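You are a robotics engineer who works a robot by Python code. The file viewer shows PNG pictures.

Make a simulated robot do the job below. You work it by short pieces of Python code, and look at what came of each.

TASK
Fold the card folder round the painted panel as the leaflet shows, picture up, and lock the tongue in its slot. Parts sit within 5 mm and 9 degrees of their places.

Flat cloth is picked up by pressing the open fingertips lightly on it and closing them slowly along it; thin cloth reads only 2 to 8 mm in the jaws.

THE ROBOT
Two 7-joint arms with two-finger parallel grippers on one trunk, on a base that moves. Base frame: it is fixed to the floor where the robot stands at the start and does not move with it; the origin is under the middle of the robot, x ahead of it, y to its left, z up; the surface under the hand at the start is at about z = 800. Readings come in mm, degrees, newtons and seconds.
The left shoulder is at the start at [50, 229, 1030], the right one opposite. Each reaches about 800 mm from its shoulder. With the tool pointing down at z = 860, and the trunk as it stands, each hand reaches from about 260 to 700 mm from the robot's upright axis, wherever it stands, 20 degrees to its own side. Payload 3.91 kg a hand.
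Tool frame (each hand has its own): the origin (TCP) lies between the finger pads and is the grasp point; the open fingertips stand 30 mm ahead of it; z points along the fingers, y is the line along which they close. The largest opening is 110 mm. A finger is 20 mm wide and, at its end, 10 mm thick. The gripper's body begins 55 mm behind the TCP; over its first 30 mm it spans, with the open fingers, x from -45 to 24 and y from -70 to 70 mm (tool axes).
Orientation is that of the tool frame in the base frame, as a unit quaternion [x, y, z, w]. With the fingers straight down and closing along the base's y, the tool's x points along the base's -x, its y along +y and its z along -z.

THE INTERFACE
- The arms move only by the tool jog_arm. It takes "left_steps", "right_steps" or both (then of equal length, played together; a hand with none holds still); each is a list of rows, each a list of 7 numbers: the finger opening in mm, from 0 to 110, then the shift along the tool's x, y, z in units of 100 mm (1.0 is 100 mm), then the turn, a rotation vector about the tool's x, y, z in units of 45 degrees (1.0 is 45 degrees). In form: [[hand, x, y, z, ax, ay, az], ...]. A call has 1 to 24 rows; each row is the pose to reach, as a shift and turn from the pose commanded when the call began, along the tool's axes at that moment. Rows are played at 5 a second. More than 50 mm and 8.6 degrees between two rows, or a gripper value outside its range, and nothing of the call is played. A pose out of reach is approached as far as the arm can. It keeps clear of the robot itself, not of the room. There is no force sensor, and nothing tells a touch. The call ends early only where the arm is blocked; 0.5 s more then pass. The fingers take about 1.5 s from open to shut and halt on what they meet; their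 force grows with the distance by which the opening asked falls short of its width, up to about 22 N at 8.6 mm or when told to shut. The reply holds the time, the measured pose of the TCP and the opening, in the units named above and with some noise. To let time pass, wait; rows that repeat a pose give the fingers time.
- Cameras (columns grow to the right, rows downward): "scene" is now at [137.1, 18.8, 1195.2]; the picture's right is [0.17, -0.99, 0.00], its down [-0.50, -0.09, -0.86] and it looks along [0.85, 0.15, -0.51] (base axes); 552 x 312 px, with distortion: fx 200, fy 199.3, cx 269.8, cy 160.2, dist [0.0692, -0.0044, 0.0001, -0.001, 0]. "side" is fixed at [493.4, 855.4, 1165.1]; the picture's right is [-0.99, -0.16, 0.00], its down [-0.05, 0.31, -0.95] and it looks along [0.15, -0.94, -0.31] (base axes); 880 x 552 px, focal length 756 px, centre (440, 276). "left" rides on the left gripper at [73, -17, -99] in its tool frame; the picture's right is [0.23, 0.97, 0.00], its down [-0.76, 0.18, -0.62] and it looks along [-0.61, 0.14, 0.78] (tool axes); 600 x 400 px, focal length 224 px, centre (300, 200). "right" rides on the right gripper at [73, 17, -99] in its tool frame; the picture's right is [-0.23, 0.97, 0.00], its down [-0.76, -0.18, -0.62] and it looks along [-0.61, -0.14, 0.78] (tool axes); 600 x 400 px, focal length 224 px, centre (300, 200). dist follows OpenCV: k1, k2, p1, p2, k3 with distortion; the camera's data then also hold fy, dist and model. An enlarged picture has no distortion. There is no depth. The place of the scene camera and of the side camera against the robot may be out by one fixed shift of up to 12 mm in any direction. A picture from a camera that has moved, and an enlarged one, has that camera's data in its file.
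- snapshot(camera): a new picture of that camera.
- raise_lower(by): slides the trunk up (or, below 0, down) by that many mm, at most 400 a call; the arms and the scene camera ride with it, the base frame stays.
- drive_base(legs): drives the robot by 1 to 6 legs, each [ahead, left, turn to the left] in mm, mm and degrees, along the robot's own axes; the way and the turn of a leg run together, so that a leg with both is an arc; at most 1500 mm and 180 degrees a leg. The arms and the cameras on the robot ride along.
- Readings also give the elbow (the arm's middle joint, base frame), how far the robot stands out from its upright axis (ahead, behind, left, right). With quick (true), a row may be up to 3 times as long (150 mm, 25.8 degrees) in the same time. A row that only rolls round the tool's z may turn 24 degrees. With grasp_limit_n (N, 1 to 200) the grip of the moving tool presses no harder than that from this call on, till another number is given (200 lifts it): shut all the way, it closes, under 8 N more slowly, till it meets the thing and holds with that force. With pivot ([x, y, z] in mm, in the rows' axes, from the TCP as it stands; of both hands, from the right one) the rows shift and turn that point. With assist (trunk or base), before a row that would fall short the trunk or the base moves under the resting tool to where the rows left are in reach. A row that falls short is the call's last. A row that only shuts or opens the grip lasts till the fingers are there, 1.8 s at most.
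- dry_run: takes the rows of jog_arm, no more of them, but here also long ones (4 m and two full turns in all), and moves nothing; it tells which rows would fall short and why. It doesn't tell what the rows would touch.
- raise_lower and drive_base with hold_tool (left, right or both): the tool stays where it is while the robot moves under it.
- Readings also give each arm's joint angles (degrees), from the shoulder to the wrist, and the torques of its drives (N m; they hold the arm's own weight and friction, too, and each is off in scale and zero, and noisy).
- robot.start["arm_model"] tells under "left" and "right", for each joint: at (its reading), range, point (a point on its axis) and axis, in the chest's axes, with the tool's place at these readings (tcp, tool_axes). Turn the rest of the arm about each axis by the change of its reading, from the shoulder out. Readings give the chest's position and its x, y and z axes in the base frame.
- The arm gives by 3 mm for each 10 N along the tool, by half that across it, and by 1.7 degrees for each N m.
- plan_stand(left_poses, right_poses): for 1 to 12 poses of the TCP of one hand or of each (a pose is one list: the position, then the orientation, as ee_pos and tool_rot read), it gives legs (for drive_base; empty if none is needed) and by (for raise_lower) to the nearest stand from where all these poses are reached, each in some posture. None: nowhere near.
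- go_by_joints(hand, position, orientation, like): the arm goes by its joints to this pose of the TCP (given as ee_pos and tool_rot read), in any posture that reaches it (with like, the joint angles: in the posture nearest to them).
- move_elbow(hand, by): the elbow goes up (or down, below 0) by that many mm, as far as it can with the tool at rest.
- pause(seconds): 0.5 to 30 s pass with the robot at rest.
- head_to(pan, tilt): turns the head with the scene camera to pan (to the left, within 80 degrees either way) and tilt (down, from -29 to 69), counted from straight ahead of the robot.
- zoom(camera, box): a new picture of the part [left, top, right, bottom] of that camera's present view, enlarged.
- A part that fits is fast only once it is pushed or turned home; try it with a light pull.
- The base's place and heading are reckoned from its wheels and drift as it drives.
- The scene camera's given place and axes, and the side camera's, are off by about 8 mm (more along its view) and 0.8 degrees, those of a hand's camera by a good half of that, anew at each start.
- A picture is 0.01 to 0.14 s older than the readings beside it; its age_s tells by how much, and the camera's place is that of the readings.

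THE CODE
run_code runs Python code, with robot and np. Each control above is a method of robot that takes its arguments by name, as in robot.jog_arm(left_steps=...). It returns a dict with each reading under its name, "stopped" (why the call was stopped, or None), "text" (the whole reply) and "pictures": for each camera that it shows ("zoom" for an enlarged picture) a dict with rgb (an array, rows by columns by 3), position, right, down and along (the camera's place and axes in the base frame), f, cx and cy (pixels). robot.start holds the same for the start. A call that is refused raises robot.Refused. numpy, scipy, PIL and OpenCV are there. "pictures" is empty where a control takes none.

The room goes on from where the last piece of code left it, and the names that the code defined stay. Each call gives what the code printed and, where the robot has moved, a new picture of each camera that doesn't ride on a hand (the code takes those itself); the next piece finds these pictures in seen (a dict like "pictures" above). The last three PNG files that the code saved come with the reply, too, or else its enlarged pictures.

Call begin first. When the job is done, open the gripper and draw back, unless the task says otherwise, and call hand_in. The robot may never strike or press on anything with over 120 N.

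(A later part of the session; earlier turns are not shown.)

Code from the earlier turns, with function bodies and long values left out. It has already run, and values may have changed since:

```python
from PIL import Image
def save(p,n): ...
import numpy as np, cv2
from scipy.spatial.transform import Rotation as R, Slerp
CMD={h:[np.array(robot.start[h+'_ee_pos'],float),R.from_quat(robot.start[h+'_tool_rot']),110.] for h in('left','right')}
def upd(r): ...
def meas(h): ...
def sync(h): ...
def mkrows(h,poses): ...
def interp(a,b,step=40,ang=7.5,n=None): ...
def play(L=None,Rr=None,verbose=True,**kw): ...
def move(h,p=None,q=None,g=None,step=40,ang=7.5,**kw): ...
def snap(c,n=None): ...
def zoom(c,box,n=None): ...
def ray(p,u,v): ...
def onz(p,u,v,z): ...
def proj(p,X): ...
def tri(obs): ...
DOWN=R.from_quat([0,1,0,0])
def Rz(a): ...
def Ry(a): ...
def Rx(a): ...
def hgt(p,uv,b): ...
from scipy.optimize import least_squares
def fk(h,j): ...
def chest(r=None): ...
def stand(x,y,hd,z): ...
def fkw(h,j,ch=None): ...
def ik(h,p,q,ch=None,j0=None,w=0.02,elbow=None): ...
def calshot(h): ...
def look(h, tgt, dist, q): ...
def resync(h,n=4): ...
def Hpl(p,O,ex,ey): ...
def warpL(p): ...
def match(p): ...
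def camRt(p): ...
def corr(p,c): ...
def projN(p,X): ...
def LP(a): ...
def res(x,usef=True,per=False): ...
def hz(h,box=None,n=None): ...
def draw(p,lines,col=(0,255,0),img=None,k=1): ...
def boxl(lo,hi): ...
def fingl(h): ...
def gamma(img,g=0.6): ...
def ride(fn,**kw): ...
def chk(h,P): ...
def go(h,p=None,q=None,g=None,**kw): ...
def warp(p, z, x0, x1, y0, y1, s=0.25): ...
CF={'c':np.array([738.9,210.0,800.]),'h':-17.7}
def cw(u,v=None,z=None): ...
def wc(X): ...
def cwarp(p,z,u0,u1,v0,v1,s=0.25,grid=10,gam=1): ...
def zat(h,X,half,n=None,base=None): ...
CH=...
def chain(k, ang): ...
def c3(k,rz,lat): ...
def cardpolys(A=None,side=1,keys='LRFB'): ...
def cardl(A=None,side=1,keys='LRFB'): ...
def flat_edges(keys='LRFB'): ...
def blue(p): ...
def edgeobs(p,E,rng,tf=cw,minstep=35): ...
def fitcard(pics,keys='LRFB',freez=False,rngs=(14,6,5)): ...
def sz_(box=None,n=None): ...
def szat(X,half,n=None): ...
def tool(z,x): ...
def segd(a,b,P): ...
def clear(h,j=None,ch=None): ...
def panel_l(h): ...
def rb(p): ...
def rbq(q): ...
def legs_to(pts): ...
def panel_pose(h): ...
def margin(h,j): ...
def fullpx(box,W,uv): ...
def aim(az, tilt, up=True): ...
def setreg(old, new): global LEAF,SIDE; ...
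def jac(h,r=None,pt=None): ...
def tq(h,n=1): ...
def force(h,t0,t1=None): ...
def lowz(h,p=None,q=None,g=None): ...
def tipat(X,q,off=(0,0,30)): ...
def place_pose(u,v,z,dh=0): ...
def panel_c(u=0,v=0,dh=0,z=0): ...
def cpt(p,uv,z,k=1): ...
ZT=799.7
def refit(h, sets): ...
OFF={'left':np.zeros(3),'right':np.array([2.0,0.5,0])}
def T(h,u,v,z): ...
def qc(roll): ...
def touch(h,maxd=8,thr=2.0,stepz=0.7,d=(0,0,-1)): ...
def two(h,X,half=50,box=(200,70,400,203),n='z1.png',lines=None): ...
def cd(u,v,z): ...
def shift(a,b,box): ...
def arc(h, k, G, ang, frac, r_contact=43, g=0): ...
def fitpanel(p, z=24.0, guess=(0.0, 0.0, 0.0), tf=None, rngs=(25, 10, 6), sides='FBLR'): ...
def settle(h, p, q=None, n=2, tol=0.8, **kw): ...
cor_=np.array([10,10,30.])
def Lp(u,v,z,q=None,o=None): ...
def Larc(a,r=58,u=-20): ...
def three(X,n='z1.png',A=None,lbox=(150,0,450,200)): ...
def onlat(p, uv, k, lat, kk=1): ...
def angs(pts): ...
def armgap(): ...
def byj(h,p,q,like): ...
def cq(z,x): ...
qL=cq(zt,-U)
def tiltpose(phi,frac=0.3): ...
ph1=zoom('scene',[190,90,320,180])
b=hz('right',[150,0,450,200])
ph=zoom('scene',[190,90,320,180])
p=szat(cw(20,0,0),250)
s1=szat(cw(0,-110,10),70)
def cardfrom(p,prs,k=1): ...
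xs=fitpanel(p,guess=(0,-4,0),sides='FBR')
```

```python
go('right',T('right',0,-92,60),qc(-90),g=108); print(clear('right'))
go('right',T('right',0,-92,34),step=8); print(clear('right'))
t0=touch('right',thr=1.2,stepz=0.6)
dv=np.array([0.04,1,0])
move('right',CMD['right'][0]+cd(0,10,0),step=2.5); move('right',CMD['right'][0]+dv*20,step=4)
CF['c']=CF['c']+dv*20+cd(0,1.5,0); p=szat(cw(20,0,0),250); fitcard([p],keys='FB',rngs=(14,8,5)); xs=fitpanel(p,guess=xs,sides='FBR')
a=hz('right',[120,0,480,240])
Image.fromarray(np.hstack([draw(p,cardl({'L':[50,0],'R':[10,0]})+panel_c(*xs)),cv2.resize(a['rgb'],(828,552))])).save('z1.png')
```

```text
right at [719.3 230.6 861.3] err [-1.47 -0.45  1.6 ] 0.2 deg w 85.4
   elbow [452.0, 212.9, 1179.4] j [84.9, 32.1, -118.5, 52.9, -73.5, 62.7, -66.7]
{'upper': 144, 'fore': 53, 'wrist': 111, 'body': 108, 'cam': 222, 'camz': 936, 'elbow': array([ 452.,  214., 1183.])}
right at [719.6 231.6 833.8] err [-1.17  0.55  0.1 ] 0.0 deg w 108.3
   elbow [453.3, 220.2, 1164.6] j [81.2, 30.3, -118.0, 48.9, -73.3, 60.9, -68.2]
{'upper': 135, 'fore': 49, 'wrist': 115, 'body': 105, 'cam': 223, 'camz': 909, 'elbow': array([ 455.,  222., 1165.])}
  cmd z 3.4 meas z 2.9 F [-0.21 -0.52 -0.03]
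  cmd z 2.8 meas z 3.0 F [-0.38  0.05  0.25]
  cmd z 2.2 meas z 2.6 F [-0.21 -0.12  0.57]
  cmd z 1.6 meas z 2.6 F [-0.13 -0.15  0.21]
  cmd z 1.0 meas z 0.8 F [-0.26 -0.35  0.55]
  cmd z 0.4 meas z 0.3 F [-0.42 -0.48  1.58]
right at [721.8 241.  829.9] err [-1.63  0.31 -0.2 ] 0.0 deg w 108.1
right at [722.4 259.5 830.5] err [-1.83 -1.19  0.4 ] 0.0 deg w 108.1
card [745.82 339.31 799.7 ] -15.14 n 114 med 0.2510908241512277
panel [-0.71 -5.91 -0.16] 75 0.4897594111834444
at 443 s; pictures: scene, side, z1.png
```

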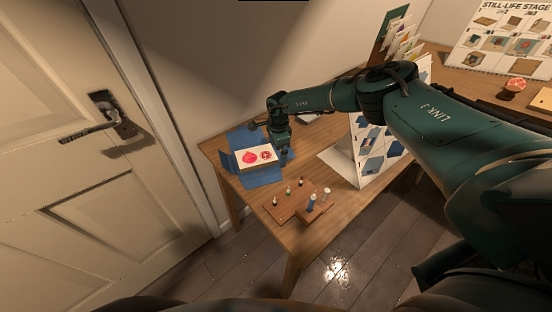

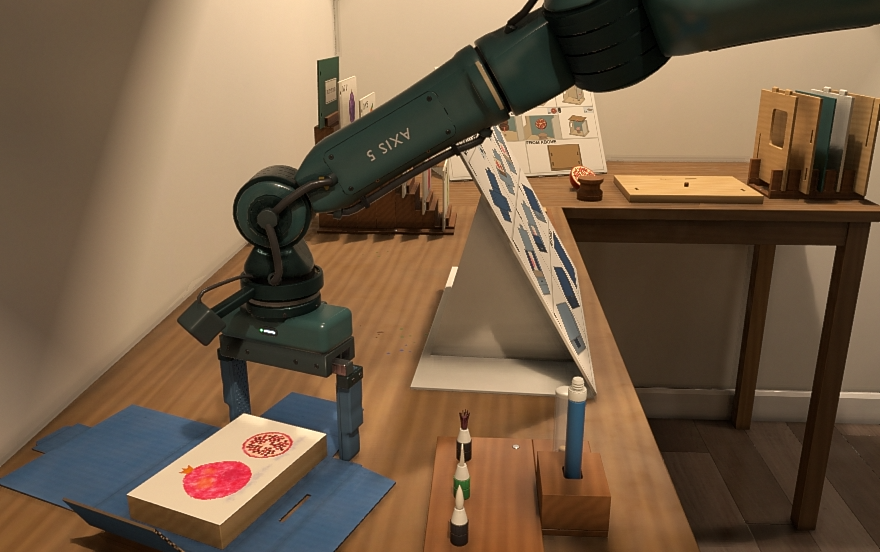

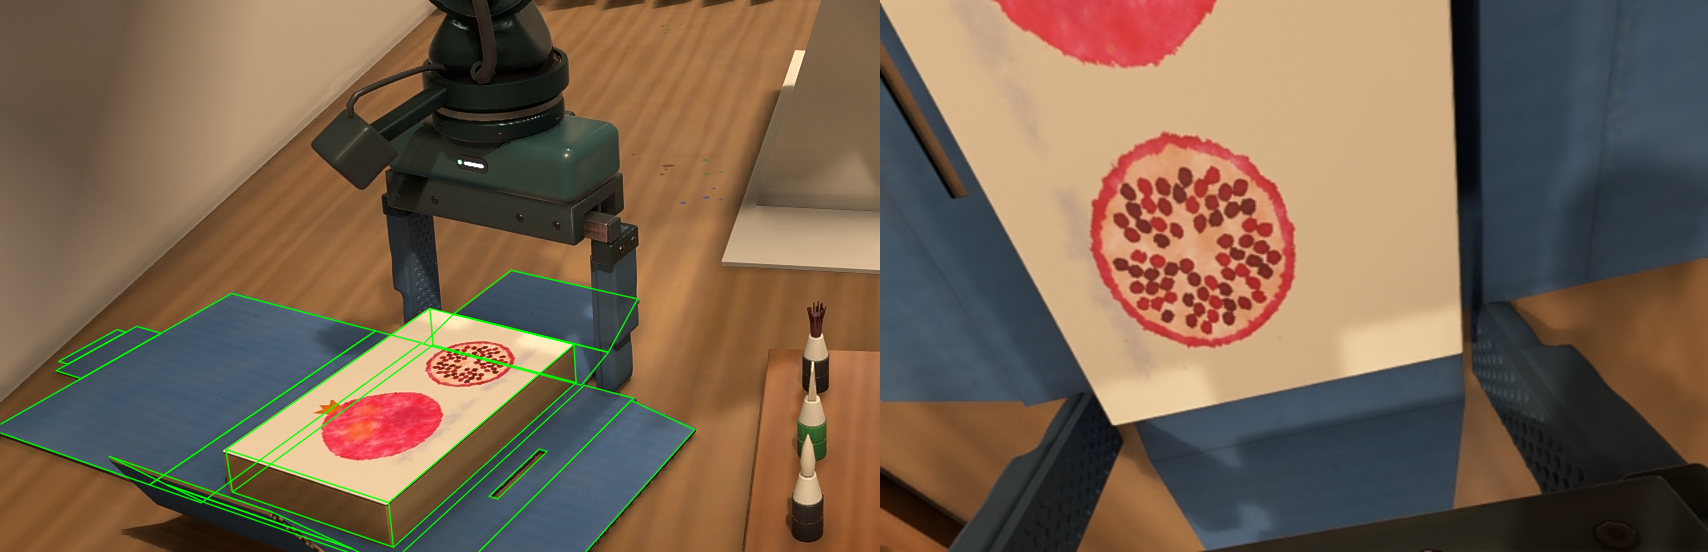

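```python
move('right',g=101.5)
move('right',CMD['right'][0]+[-6,36,0],step=4)
CF['c']=CF['c']+[-5,36,0]; p=szat(cw(20,0,0),250); fitcard([p],keys='FB',rngs=(14,8,5)); xs=fitpanel(p,guess=xs,sides='FBR')
move('right',CMD['right'][0]+cd(0,-3,1),g=108); go('right',CMD['right'][0]+[0,0,45],step=12)
def recentre(u=0.8,v=0,sides='FBR',keys='FB',press=2.0):
    global xs,t0
    go('right',T('right',xs[0],xs[1],75),qc(-90+xs[2]),g=104,verbose=False)
    settle('right',T('right',xs[0],xs[1],36),step=10)
    move('right',g=95,verbose=False); move('right',g=0,verbose=False); upd(robot.pause(seconds=0.5))
    p=szat(cw(20,0,0),250); fitcard([p],keys=keys,rngs=(8,5)); xs=fitpanel(p,guess=xs,sides=sides)
    move('right',CMD['right'][0]+[0,0,3],verbose=False)
    move('right',CMD['right'][0]+cd(u-xs[0],v-xs[1],0),Rz(-xs[2])*CMD['right'][1],step=2,verbose=False)
    t0=touch('right',thr=press,stepz=0.8)
    p=szat(cw(20,0,0),250); fitcard([p],keys=keys,rngs=(8,5)); xs=fitpanel(p,guess=(u,v,0),sides=sides); return p
p=recentre(); s1=szat(cw(0,-120,10),70)
Image.fromarray(np.hstack([draw(p,cardl({'L':[50,0],'R':[12,0]})+panel_c(*xs)),draw(s1,cardl({'L':[67,5],'R':[12,0]}))])).save('z1.png')
```

```text
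right at [722.5 259.6 830.6] err [-1.73 -1.09  0.5 ] 0.0 deg w 101.0
right at [717.1 297.3 831.3] err [-1.13  0.61  1.2 ] 0.2 deg w 101.0
card [738.66 375.97 799.7 ] -15.11 n 91 med 0.30832015711219696
panel [ 0.28 -6.22 -0.27] 73 0.5106825300542314
right at [716.5 293.  831.9] err [-0.95 -0.8   0.8 ] 0.2 deg w 108.1
right at [716.7 292.1 877.8] err [-0.75 -1.7   1.7 ] 0.0 deg w 108.1
   elbow [460.4, 219.6, 1204.0] j [89.8, 30.4, -121.4, 64.0, -75.2, 62.0, -54.5]
right settled [ 1.01  1.49 -0.4 ]
card [738.76 376.25 799.7 ] -15.15 n 82 med 0.3347664245182138
panel [ 0.46 -6.1  -0.17] 56 0.5376279291575654
  cmd z 7.8 meas z 7.2 F [ 0.32 -0.19 -0.21]
  cmd z 7.0 meas z 6.9 F [ 0.17 -0.52  0.81]
  cmd z 6.2 meas z 8.2 F [-0.05 -0.47  0.52]
  cmd z 5.4 meas z 7.9 F [-0.17 -0.42  2.81]
card [738.76 376.29 799.7 ] -15.16 n 80 med 0.32074663251656504
panel [0.26 0.28 0.28] 54 0.5265323303278326
at 459 s; pictures: scene, side, z1.png
```

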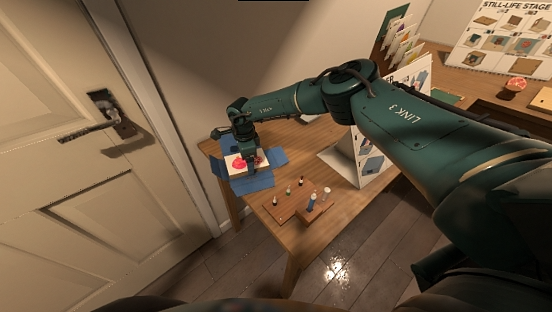

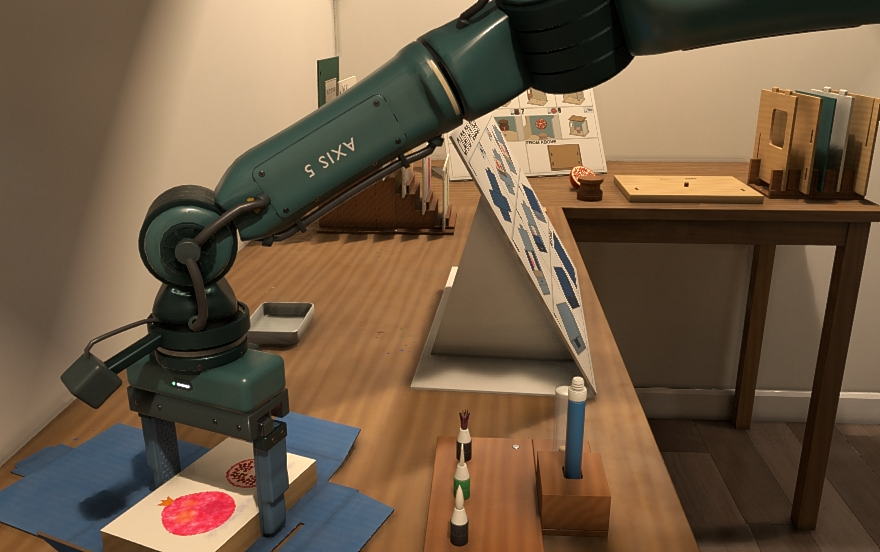

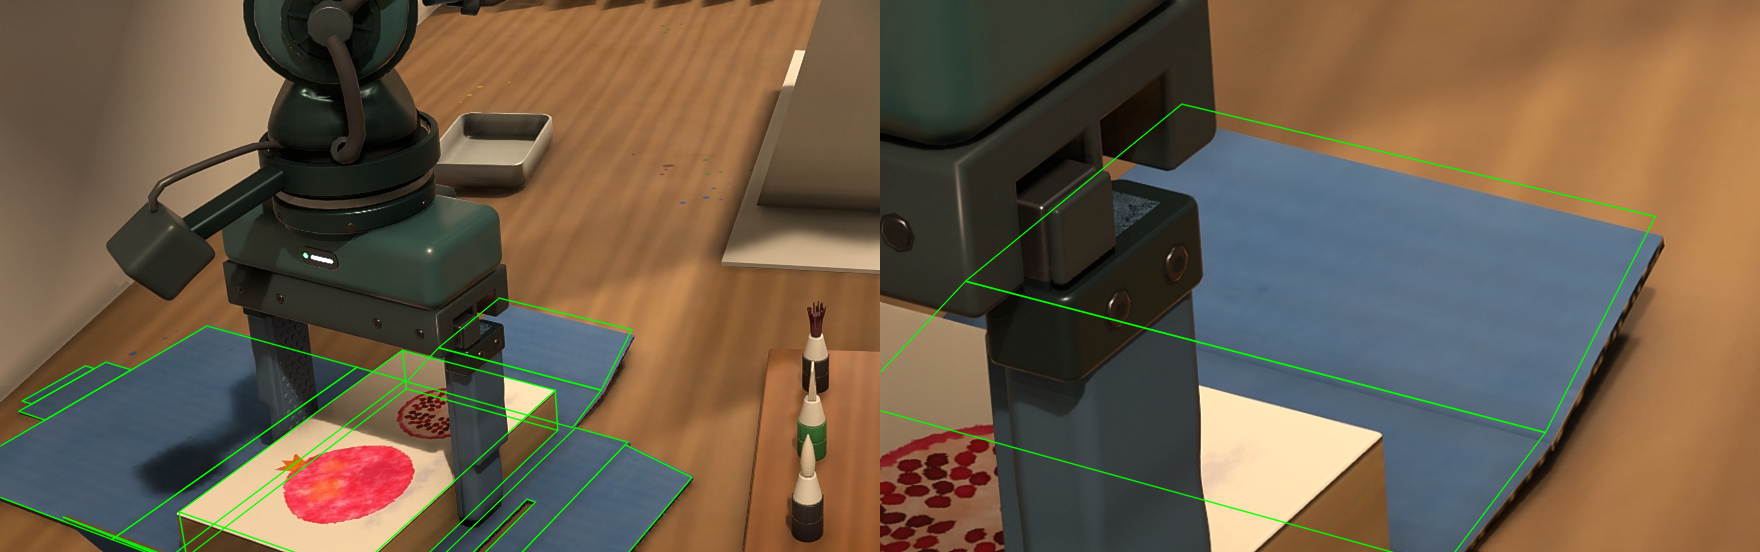

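```python
move('right',CMD['right'][0]+[0,0,1.5]); move('right',g=106)
go('right',CMD['right'][0]+[0,0,40],step=12)
go('right',T('right',0,-135,70),qc(-90),g=104); print(clear('right'))
qK=aim(-50,42)
go('left',tipat(T('left',-40,140,150),aim(-50,30)),aim(40,1e-3)*Rz(0),g=20) if False else None
go('left',[640,620,1000],Rz(130)*DOWN,g=20)
go('left',tipat(T('left',-5,30,90),qK,(-10,0,30)),qK); print(armgap())
go('left',tipat(T('left',-5,30,29),qK,(-10,0,30)),qK,step=12); print(armgap())
tl=touch('left',maxd=12,thr=7,stepz=1.0)
a=hz('left',[120,0,480,240]); ph=zoom('scene',[190,110,320,200])
Image.fromarray(np.hstack([a['rgb'],cv2.resize(ph['rgb'],(700,400))])).save('z1.png')
```

```text
right at [740.3 376.5 838. ] err [-1.44  0.55  1.42] 0.3 deg w 89.1
right at [740.4 376.3 838.1] err [-1.34  0.35  1.52] 0.3 deg w 106.4
right at [740.8 374.2 877. ] err [-0.94 -1.75  0.42] 0.3 deg w 106.4
   elbow [490.8, 269.7, 1199.6] j [88.6, 19.2, -120.3, 59.2, -74.4, 63.3, -48.2]
right at [704.5 246.5 869.7] err [-1.45  0.01  0.  ] 0.2 deg w 103.6
   elbow [444.0, 199.4, 1197.3] j [88.3, 35.2, -120.3, 62.7, -75.9, 61.8, -60.6]
{'upper': 155, 'fore': 59, 'wrist': 109, 'body': 113, 'cam': 219, 'camz': 945, 'elbow': array([ 442.,  199., 1198.])}
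left at [641.4 618.9 996. ] err [ 1.4 -1.1 -4. ] 0.3 deg w 20.0
   elbow [589.4, 911.2, 1144.5] j [75.4, 23.5, -77.3, 99.4, -102.2, 98.4, 33.6]
left at [731.8 417.4 916.8] err [-1.86  1.16 -1.89] 0.4 deg w 20.0
   elbow [562.6, 801.4, 1080.2] j [63.6, 2.2, -81.6, 70.4, -140.3, 51.0, 35.5]
206
left at [733.3 415.4 856.5] err [-0.36 -0.84 -1.19] 0.5 deg w 20.0
   elbow [547.4, 789.4, 1055.1] j [58.6, -0.6, -83.6, 61.4, -143.5, 43.0, 34.1]
207
  cmd z 27.0 meas z 25.5 F [-0.39  0.92  0.67]
  cmd z 26.0 meas z 25.0 F [-0.29  0.73  0.5 ]
  cmd z 25.0 meas z 24.7 F [-0.04  0.19  0.3 ]
  cmd z 24.0 meas z 24.8 F [ 0.14  0.08 -0.07]
  cmd z 23.0 meas z 22.8 F [ 0.45 -0.    0.1 ]
  cmd z 22.0 meas z 22.7 F [-0.28  1.03  2.68]
  cmd z 21.0 meas z 22.5 F [-0.85  2.16  6.84]
  cmd z 20.0 meas z 22.5 F [-0.24  1.72  7.75]
at 478 s; pictures: scene, side, z1.png
```

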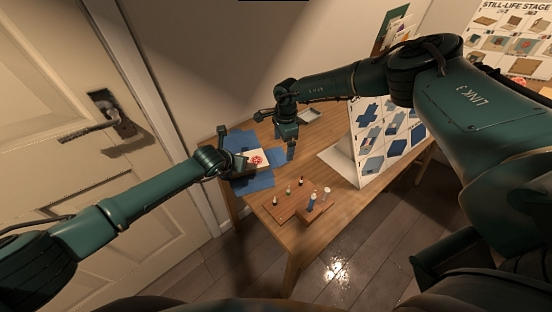

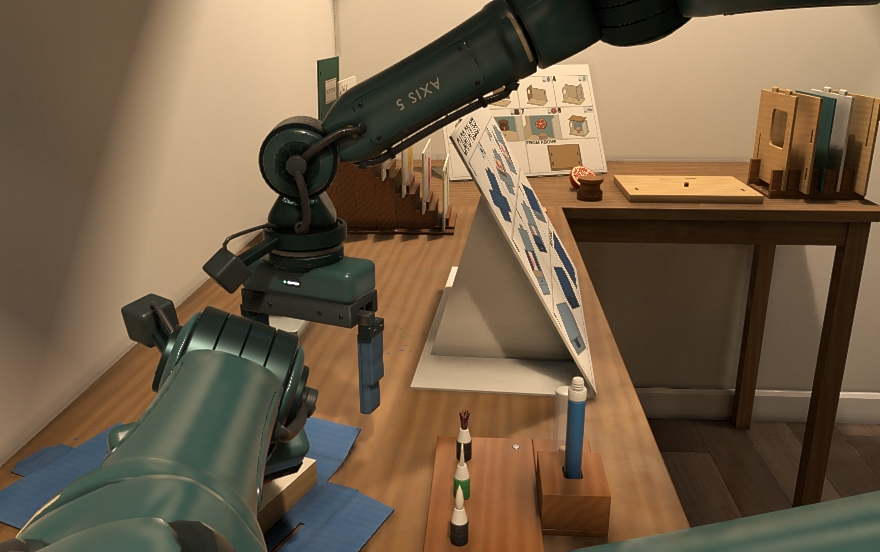

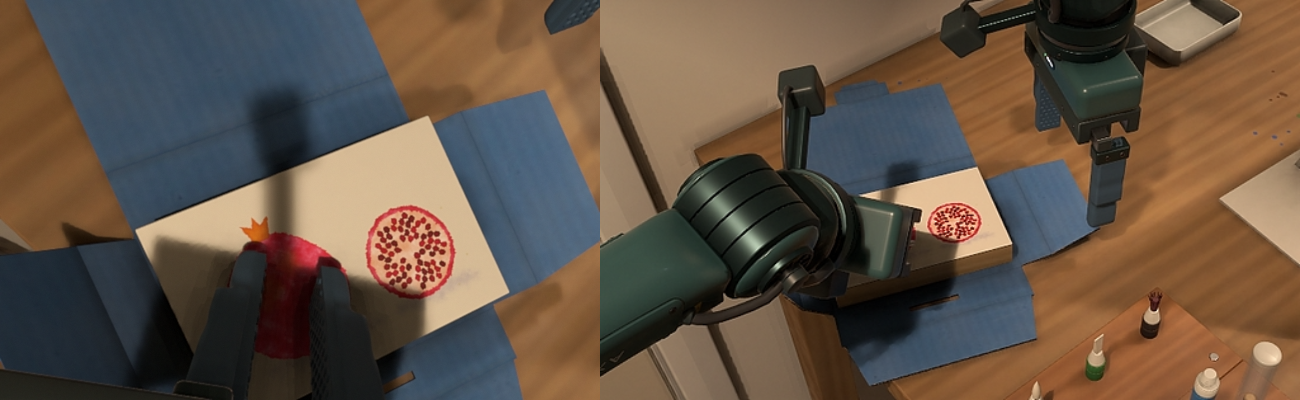

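```python
settle('right',T('right',0,-139,31.5),step=8)
move('right',g=94,verbose=False); move('right',g=86); upd(robot.pause(seconds=0.5))
a0=hz('right',[150,50,450,250])
G0=(CMD['right'][0].copy(),CMD['right'][1])
def arc2(h,k,G,cp_rz,ang,frac,g):
    d=np.array([*CH[k][0],0.]); ax=cd(*np.cross(d,[0,0,1])); hp=T(h,*(d*CH[k][1]+[0,0,1]))
    cp=T(h,*(d*cp_rz[0]+[0,0,cp_rz[1]])); loc=G[1].inv().apply(cp-G[0])
    q=R.from_rotvec(ax*np.radians(ang*frac))*G[1]
    return (hp+R.from_rotvec(ax*np.radians(ang)).apply(cp-hp)-q.apply(loc),q,g)
play(None,[arc2('right','R',G0,(130,10),a_,0.1,86) for a_ in(4,8,12,16,20)]); print(armgap())
a,b=two('right',cw(0,-125,15),70,(150,50,450,250),'z1.png')
```

```text
right settled [ 0.01  0.53 -0.3 ]
right at [703.5 243.4 831.1] err [-2.47  0.38  0.74] 0.3 deg w 87.7
right at [707.9 248.6 849.8] err [ 0.07 -1.3   0.89] 0.2 deg w 87.6
202
at 485 s; pictures: scene, side, z1.png
```

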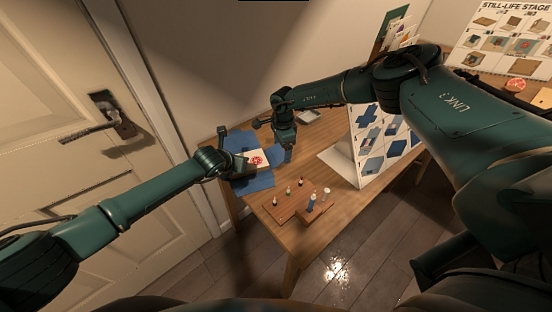

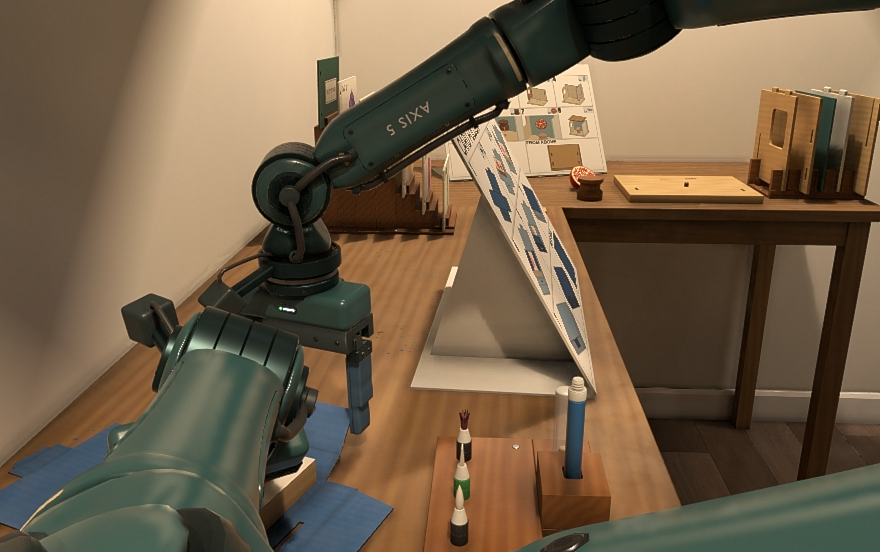

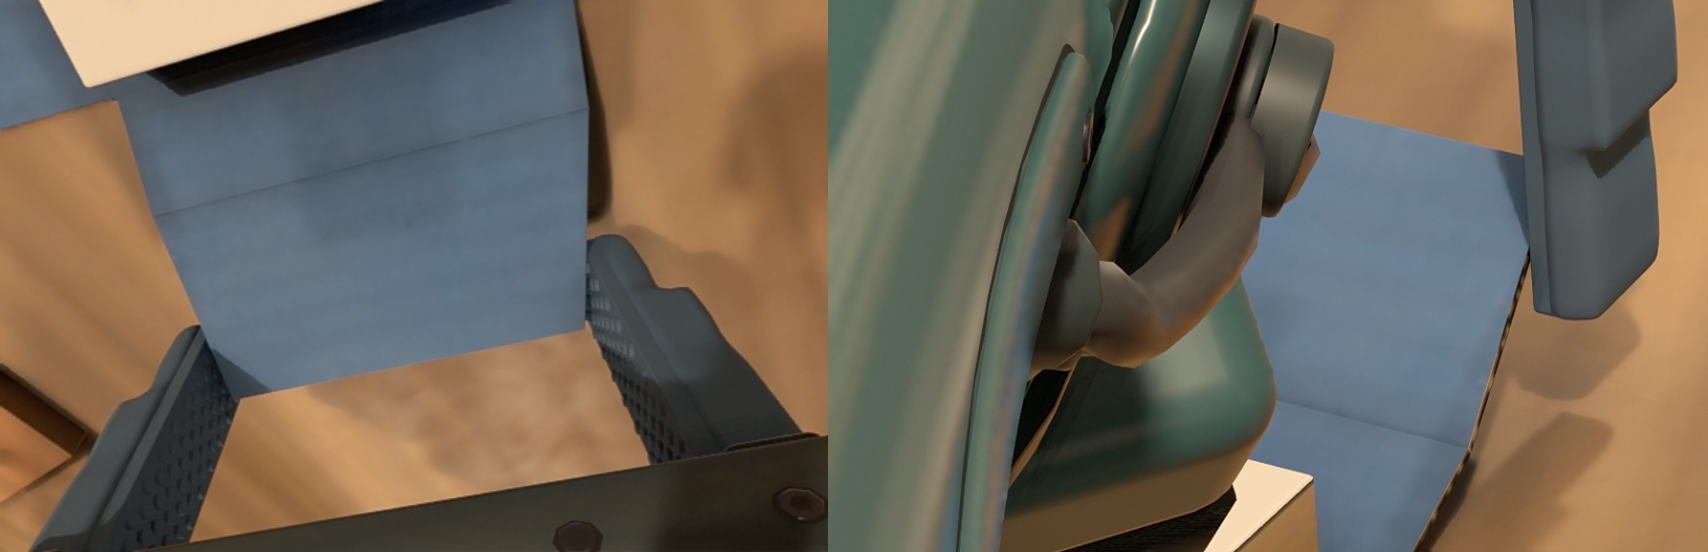

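```python
play(None,[arc2('right','R',G0,(130,10),a_,0.1,86) for a_ in(24,28,32,36,40,44)]); print(armgap())
a0=hz('right',[150,50,450,250])
move('right',g=104); upd(robot.pause(seconds=0.5))
a1=hz('right',[150,50,450,250]); s1=szat(cw(-40,-115,25),70)
Image.fromarray(np.hstack([a0['rgb'],a1['rgb'],cv2.resize(draw(s1,cardl({'R':[33,0]},keys='R')),(640,400))])).save('z1.png')
```

```text
right at [711.  264.3 867.4] err [-1.06 -1.21  0.78] 0.3 deg w 87.6
187
right at [710.9 264.1 866.4] err [-1.16 -1.41 -0.22] 0.3 deg w 104.1
at 487 s; pictures: scene, side, z1.png
```

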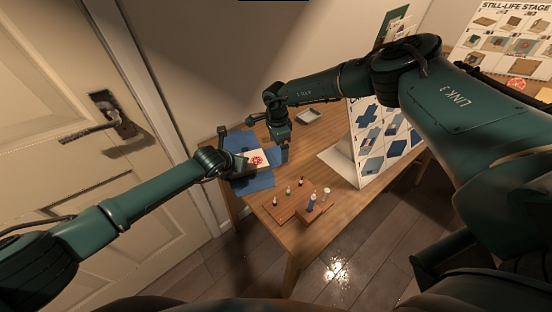

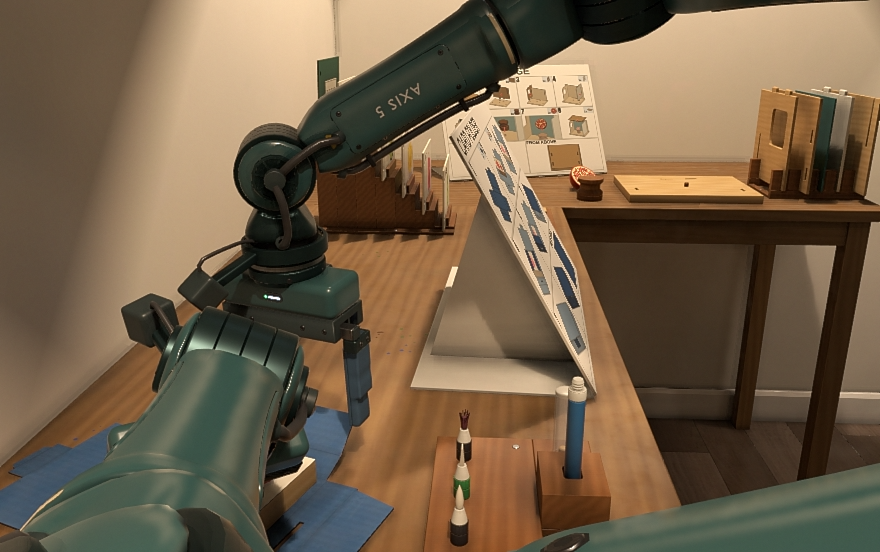

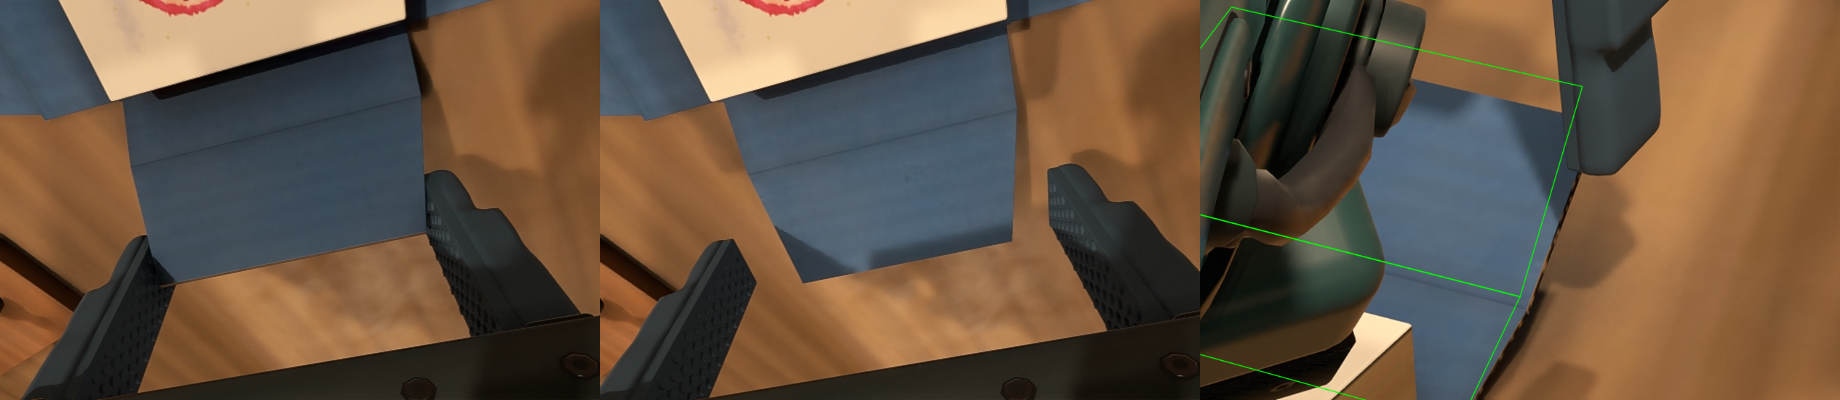

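```python
go('right',T('right',0,-160,72),qc(-90),g=30,step=15); print(clear('right'))
settle('right',T('right',0,-156,36),step=10); print(clear('right'))
ofs=CMD['right'][0]-T('right',0,-156,36)
P=[]
for th,zt_ in((24,6),(30,10),(36,16),(42,22),(48,27),(54,30),(60,30),(66,28),(72,25),(78,22),(84,21),(90,21)):
    P.append((T('right',0,-(75+72*np.cos(np.radians(th))+11),30+zt_)+ofs,qc(-90),30))
play(None,P[:6]); a0=hz('right',[150,50,450,250])
play(None,P[6:]); print(armgap(),wc(meas('right')[0]-OFF['right']))
a1=hz('right',[150,50,450,250]); ph=zoom('scene',[210,120,310,185])
Image.fromarray(np.hstack([a0['rgb'],a1['rgb'],cv2.resize(ph['rgb'],(700,400))])).save('z1.png')
```

```text
right at [697.1 220.8 872.3] err [-2.32 -1.56  0.6 ] 0.3 deg w 30.1
   elbow [433.0, 191.7, 1199.3] j [88.0, 37.8, -120.2, 62.0, -75.7, 61.7, -63.8]
{'upper': 160, 'fore': 40, 'wrist': 84, 'body': 86, 'cam': 195, 'camz': 946, 'elbow': array([ 431.,  189., 1198.])}
right settled [-0.84  0.72 -1.6 ]
{'upper': 144, 'fore': 37, 'wrist': 96, 'body': 89, 'cam': 205, 'camz': 910, 'elbow': array([ 440.,  201., 1175.])}
right at [707.5 250.8 862. ] err [-1.83 -1.75  1.6 ] 0.2 deg w 30.1
right at [719.8 292.3 851.5] err [-0.6 -1.1  0.1] 0.4 deg w 30.0
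161 [  1.38 -87.17  51.8 ]
at 494 s; pictures: scene, side, z1.png
```

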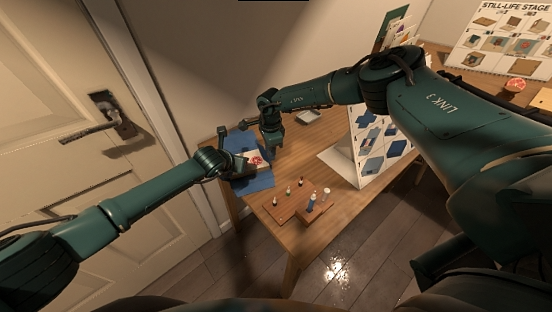

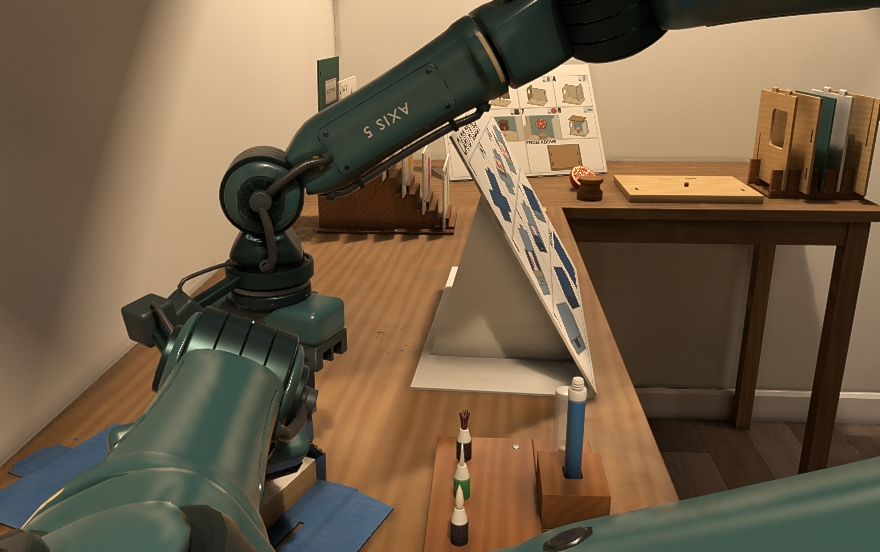

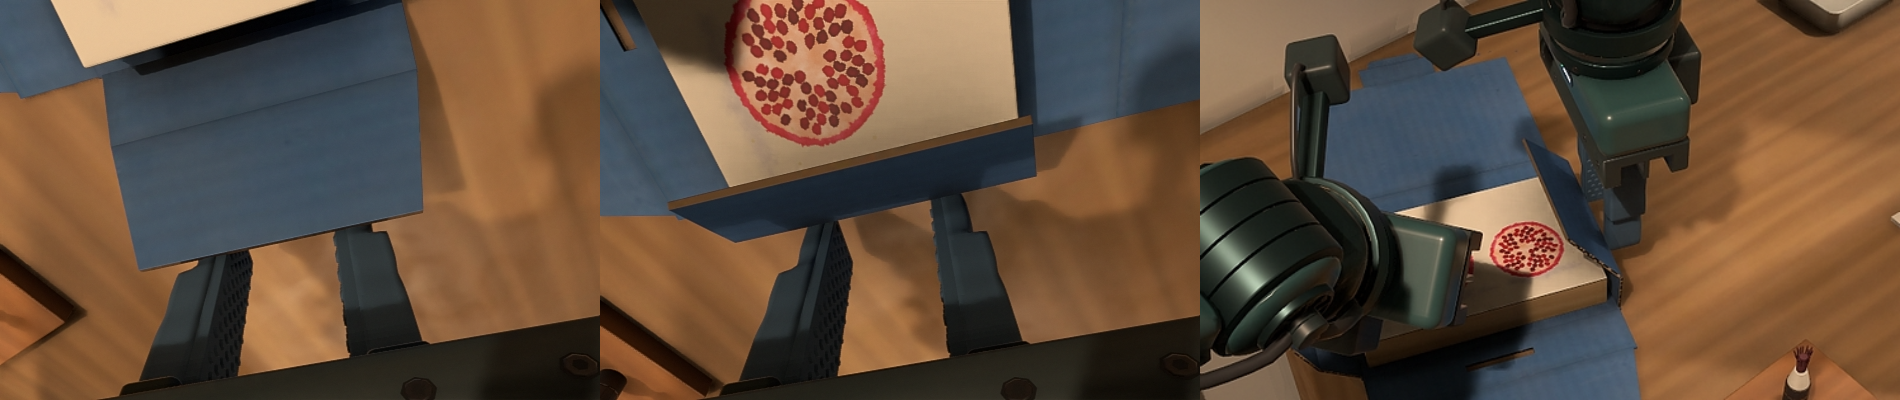

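```python
t0=tq('right',2)
for i in range(4):
    move('right',CMD['right'][0]+cd(0,1.3,0),verbose=False); F=Rz(CF['h']).inv().apply(force('right',t0,tq('right',2))); print(wc(meas('right')[0]-OFF['right']),F)
    if F[1]<-2: break
a0=hz('right',[150,50,450,250])
go('right',CMD['right'][0]+cd(0,-30,0),step=8); go('right',CMD['right'][0]+cd(0,-10,30),step=12)
move('left',CMD['left'][0]+[0,0,6]); go('left',CMD['left'][0]+[-20,30,70],step=15)
upd(robot.pause(seconds=0.5))
a=hz('left',[120,0,480,240]); fitcard([a],keys='FB',rngs=(10,6,5)); xs=fitpanel(a,guess=xs,sides='FBL')
b=hz('right',[120,0,480,240])
Image.fromarray(np.hstack([draw(x,cardl({'L':[50,0],'R':[67,35]})+panel_c(*xs),k=1.5) for x in(a,b)])).save('z1.png')
```

```text
[ -0.91 -86.34  53.  ] [ 0.49 -0.32 -0.76]
[  0.49 -85.02  52.  ] [ 0.28 -0.15 -0.56]
[  0.15 -83.77  52.  ] [ 0.52  0.06 -0.59]
[  0.8  -82.35  52.7 ] [ 0.05 -0.14  0.04]
right at [712.6 267.6 851.4] err [-1.31 -1.86 -0.  ] 0.3 deg w 29.8
   elbow [455.3, 216.2, 1185.0] j [85.4, 31.2, -120.3, 59.5, -75.9, 60.0, -59.3]
right at [709.2 257.6 882. ] err [-2.1  -2.21  0.6 ] 0.4 deg w 29.8
   elbow [443.3, 204.9, 1203.5] j [89.2, 34.2, -120.0, 63.4, -76.2, 62.6, -58.8]
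left at [732.  415.9 854.5] err [-1.66 -0.34 -1.19] 0.3 deg w 20.0
left at [714.4 444.9 925.8] err [ 0.74 -1.34  0.11] 0.3 deg w 20.0
   elbow [568.1, 837.5, 1082.0] j [62.7, 8.6, -82.2, 81.3, -142.5, 54.0, 39.6]
card [737.7  376.63 799.7 ] -14.78 n 97 med 0.3989510322071406
panel [1.07 2.12 0.28] 54 0.4808949378041958
at 504 s; pictures: scene, side, z1.png
```

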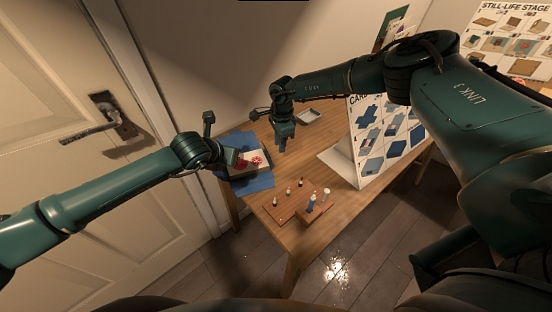

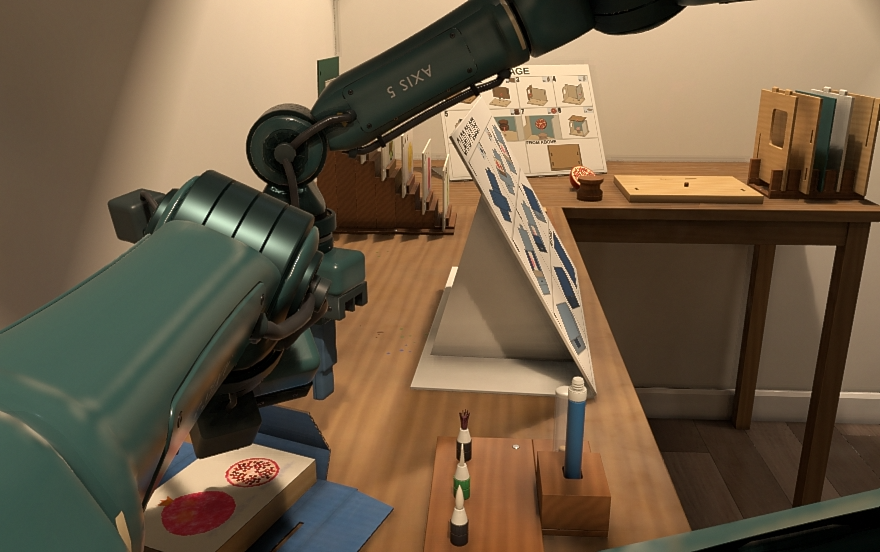

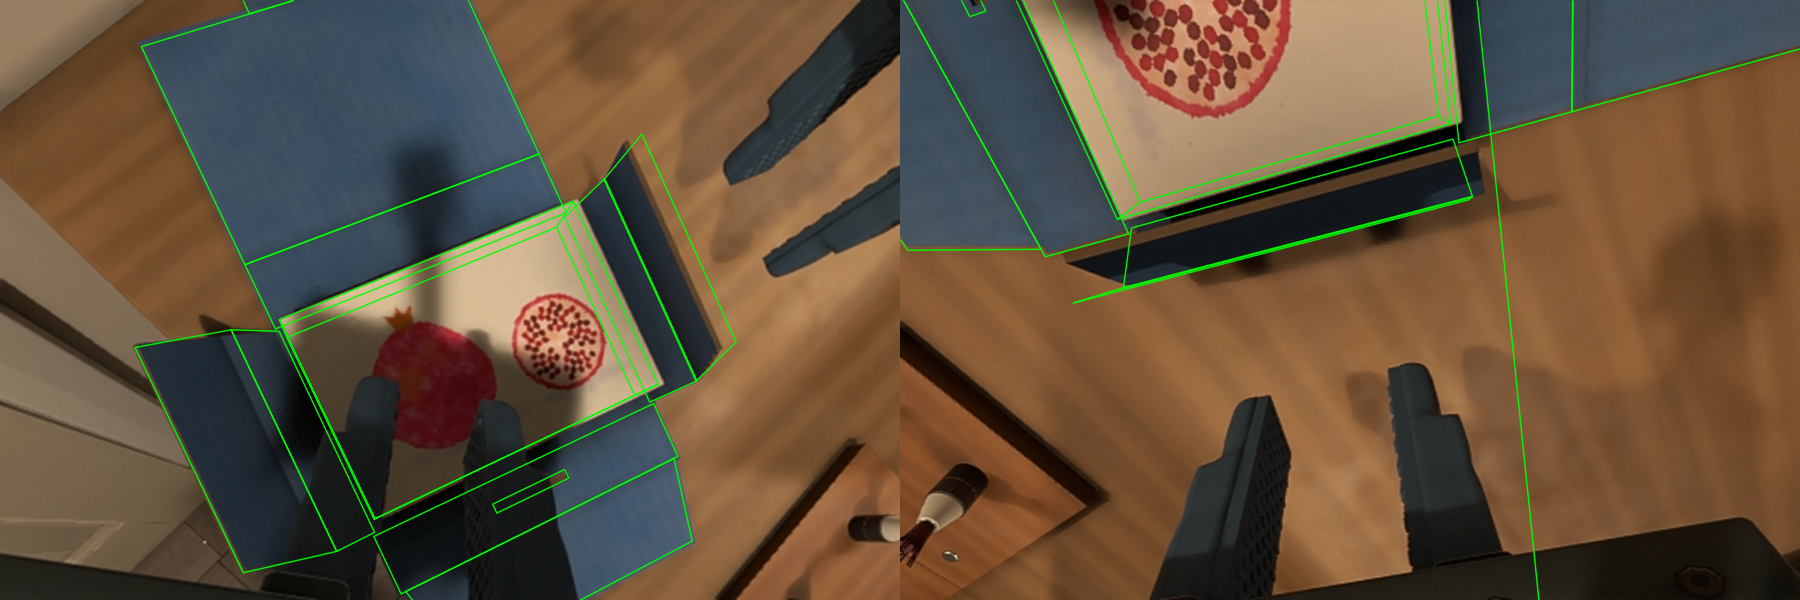

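```python
go('left',[690,590,960],aim(-60,50),g=0)
go('right',T('right',0,-110,125),qc(-90),g=104); go('right',T('right',0,0,125),qc(-90))
p=szat(cw(20,0,0),250); fitcard([p],keys='FB',rngs=(8,5)); xs=fitpanel(p,guess=xs,sides='FBR')
p=recentre(u=0.8,v=-1,press=5)
qL=aim(-65,55)
go('left',Lp(-25,175,25),qL); print(armgap())
go('left',Larc(42,52),qL,step=10)
a=hz('left',[150,0,450,200]); Image.fromarray(draw(a,cardl({'L':[50,0],'R':[68,43]})+fingl('left'),k=1.5)).save('z1.png')
```

```text
left at [691.3 587.7 960.8] err [ 1.3 -2.3  0.8] 0.3 deg w 0.1
   elbow [536.6, 1003.4, 1099.1] j [60.0, 40.7, -79.8, 110.0, -135.0, 41.5, 27.4]
right at [710.8 270.2 926.7] err [-1.34 -0.57  2.  ] 0.5 deg w 104.1
   elbow [442.0, 198.0, 1228.8] j [94.4, 35.3, -119.7, 68.0, -75.7, 66.5, -56.7]
right at [741.5 377.4 925.1] err [1.3  0.27 0.4 ] 0.3 deg w 104.1
   elbow [489.3, 262.2, 1230.9] j [94.1, 20.7, -119.6, 63.2, -73.0, 67.1, -47.3]
card [739.39 376.69 799.7 ] -14.11 n 28 med 0.3603035105024117
panel [-0.36 -0.51 -0.13] 47 0.020117018975629737
right settled [-0.59 -0.22 -0.8 ]
card [739.4  376.71 799.7 ] -14.09 n 28 med 0.35807686758517376
panel [-0.08 -0.41 -0.1 ] 29 0.18530861067548482
  cmd z 7.6 meas z 8.3 F [-0.25 -0.14 -0.56]
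  cmd z 6.8 meas z 7.8 F [-0.74  0.18  0.81]
  cmd z 6.0 meas z 6.2 F [-0.19 -0.13  1.07]
  cmd z 5.2 meas z 6.2 F [-0.14 -0.31  0.92]
  cmd z 4.4 meas z 6.2 F [-0.44 -0.17  3.23]
  cmd z 3.6 meas z 6.1 F [-0.79 -0.4   5.75]
card [739.39 376.83 799.7 ] -14.1 n 28 med 0.36008073240392857
panel [ 0.86 -0.87 -0.11] 28 0.11768112525804048
left at [754.7 585.6 833.3] err [ 0.68  1.26 -0.42] 0.5 deg w 0.1
   elbow [564.7, 947.7, 1098.9] j [66.8, 29.4, -107.1, 76.9, -103.5, 3.2, -2.1]
263
left at [743.9 525.1 843.8] err [-0.18  0.83  0.03] 0.3 deg w 0.1
   elbow [551.9, 917.2, 1061.0] j [57.8, 22.9, -90.4, 75.0, -121.7, 15.4, 6.4]
at 523 s; pictures: scene, side, z1.png
```

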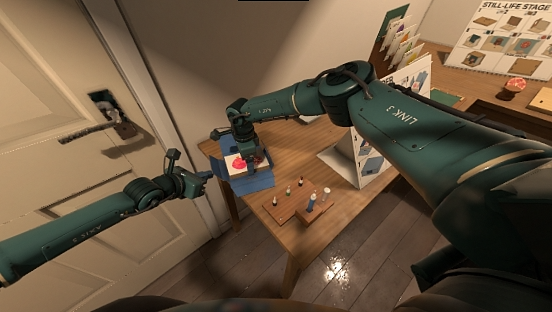

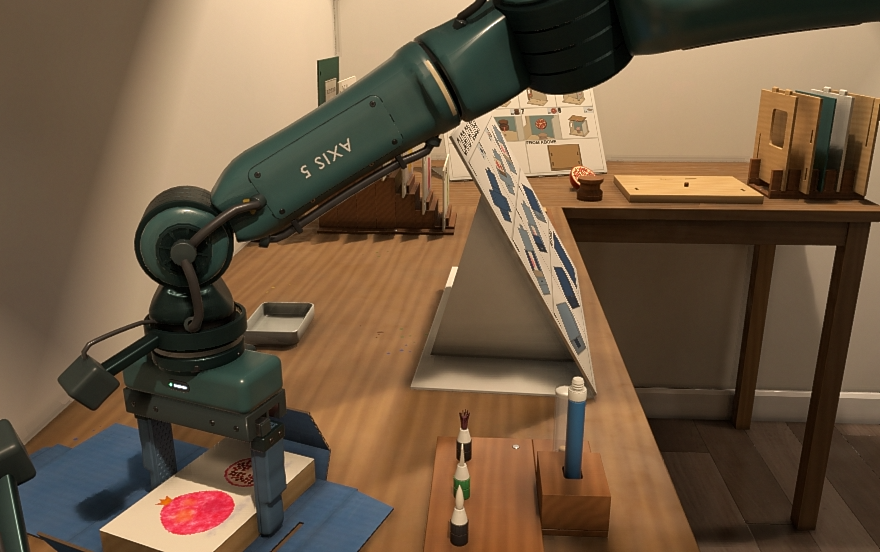

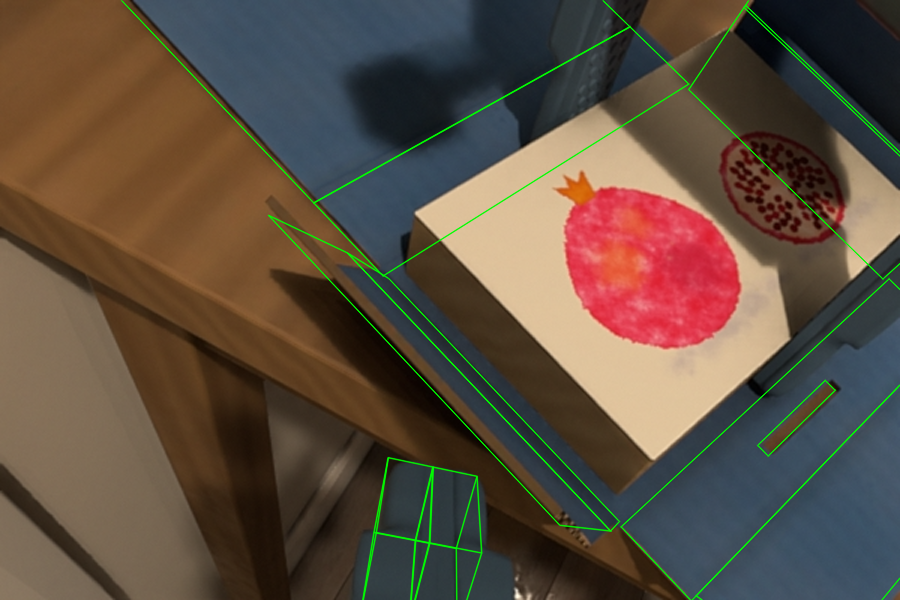

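```python
qL=aim(-58,46)
go('left',Larc(40,50),qL,step=10)
P=[(Larc(a_,r_),qL,0) for a_,r_ in((48,46),(56,40),(63,33),(70,28),(78,25),(86,24),(92,24),(96,24),(99,24))]
play(P,None); upd(robot.pause(seconds=0.5)); print(wc(meas('left')[0]+meas('left')[1].apply(cor_)),force('right',t0,tq('right',2)))
b1_=hz('right',[150,0,450,200])
go('left',CMD['left'][0]+cd(-15,40,10),step=8); upd(robot.pause(seconds=0.5))
a=hz('left',[150,0,450,200])
Image.fromarray(np.hstack([draw(b1_,cardl({'L':[100,0]},keys='L')),draw(a,cardl({'L':[67,5],'R':[68,43]}))])).save('z1.png')
```

```text
left at [741.1 523.  845.9] err [-0.01  1.3   0.18] 0.4 deg w 0.1
   elbow [546.1, 903.1, 1049.4] j [55.1, 20.3, -82.9, 78.0, -135.8, 33.3, 20.1]
left at [730.7 481.8 837.7] err [-0.25  0.55 -0.51] 0.5 deg w 0.1
[-20.2   72.6   24.52] [-0.13 -0.46  4.79]
left at [724.9 523.3 848.8] err [-1.24 -0.4   0.59] 0.4 deg w 0.1
   elbow [543.3, 910.3, 1045.3] j [54.0, 21.7, -82.6, 82.5, -139.6, 35.3, 23.8]
at 529 s; pictures: scene, side, z1.png
```

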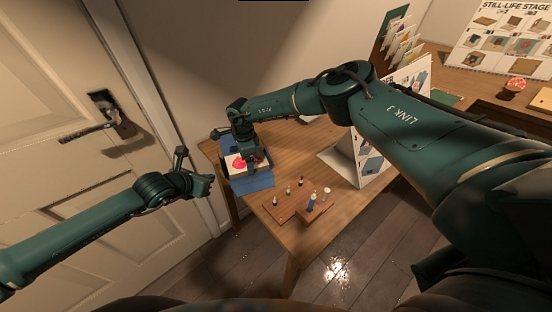

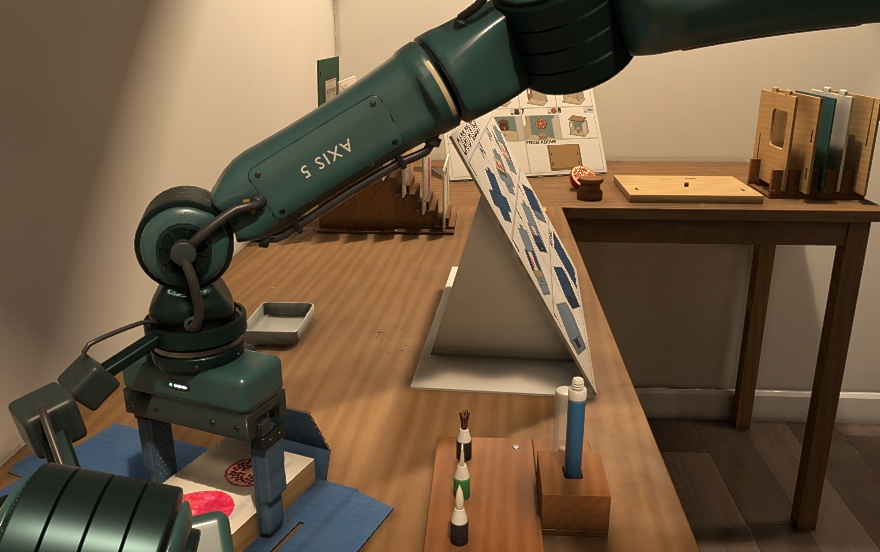

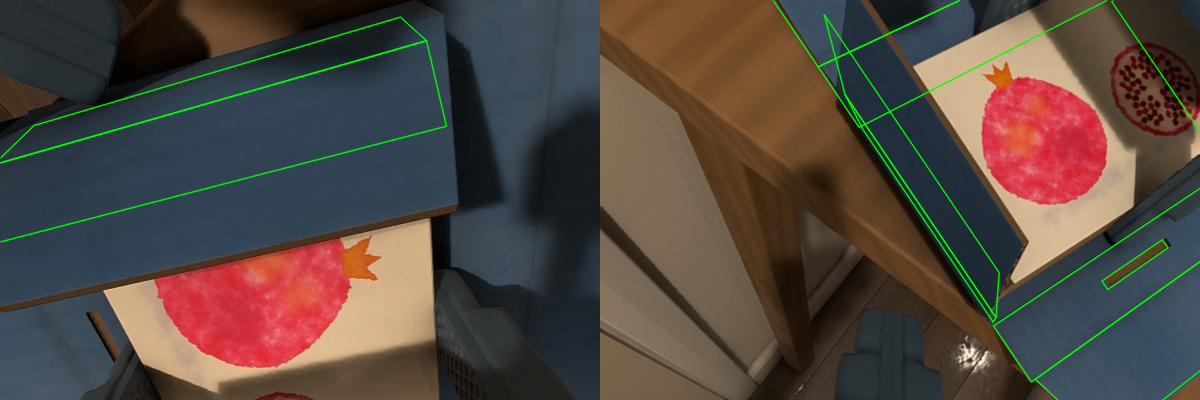

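```python
def flap_pt(k,wall,ab,r,off=1.0):
    # point on the outer face of the second leaf of chain k
    l=CH[k][2][0][0]; w=np.radians(wall); a=np.radians(ab)
    return np.array([CH[k][1]+l*np.cos(w)+r*np.cos(a)+off*np.sin(a),1+l*np.sin(w)+r*np.sin(a)-off*np.cos(a)])
def lowpt(q,n,g=0):
    # fingertip corner that leads along direction n (world)
    C=np.array([[x,y,30.] for x in(-9,9) for y in(-(g/2+9),g/2+9)]); return C[np.argmax(q.apply(C)@n)]
def Lflap(wall,ab,r=30,u=-28,q=None):
    q=q or qL; v,z=flap_pt('L',wall,ab,r); n=cd(0,-np.sin(np.radians(ab)),np.cos(np.radians(ab)))
    C=np.array([[x,y,30.] for x in(-9,9) for y in(-9,9)]); mid=np.array([0,9,30.])
    ext=(q.apply(C-mid)@n).max()
    return T('left',u,v,z)-n*ext-q.apply(mid)
go('left',Lflap(60,75),qL,step=10)
P=[(Lflap(w_,a_),qL,0) for w_,a_ in((68,85),(76,97),(82,110),(86,122),(88,135),(88,147))]
play(P,None); print(armgap())
b1_=hz('right',[150,0,450,200]); ph=zoom('scene',[190,110,300,185])
Image.fromarray(np.hstack([draw(b1_,cardl({'L':[88,59]},keys='L')),cv2.resize(ph['rgb'],(700,400))])).save('z1.png')
```

```text
left at [733.5 506.2 871.8] err [ 0.01 -0.31 -0.32] 0.4 deg w 0.1
   elbow [554.2, 896.8, 1052.7] j [56.7, 19.5, -81.8, 81.6, -137.2, 38.0, 23.1]
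left at [721.5 457.8 867. ] err [ 0.17 -0.32 -1.27] 0.5 deg w 0.1
132
at 532 s; pictures: scene, side, z1.png
```

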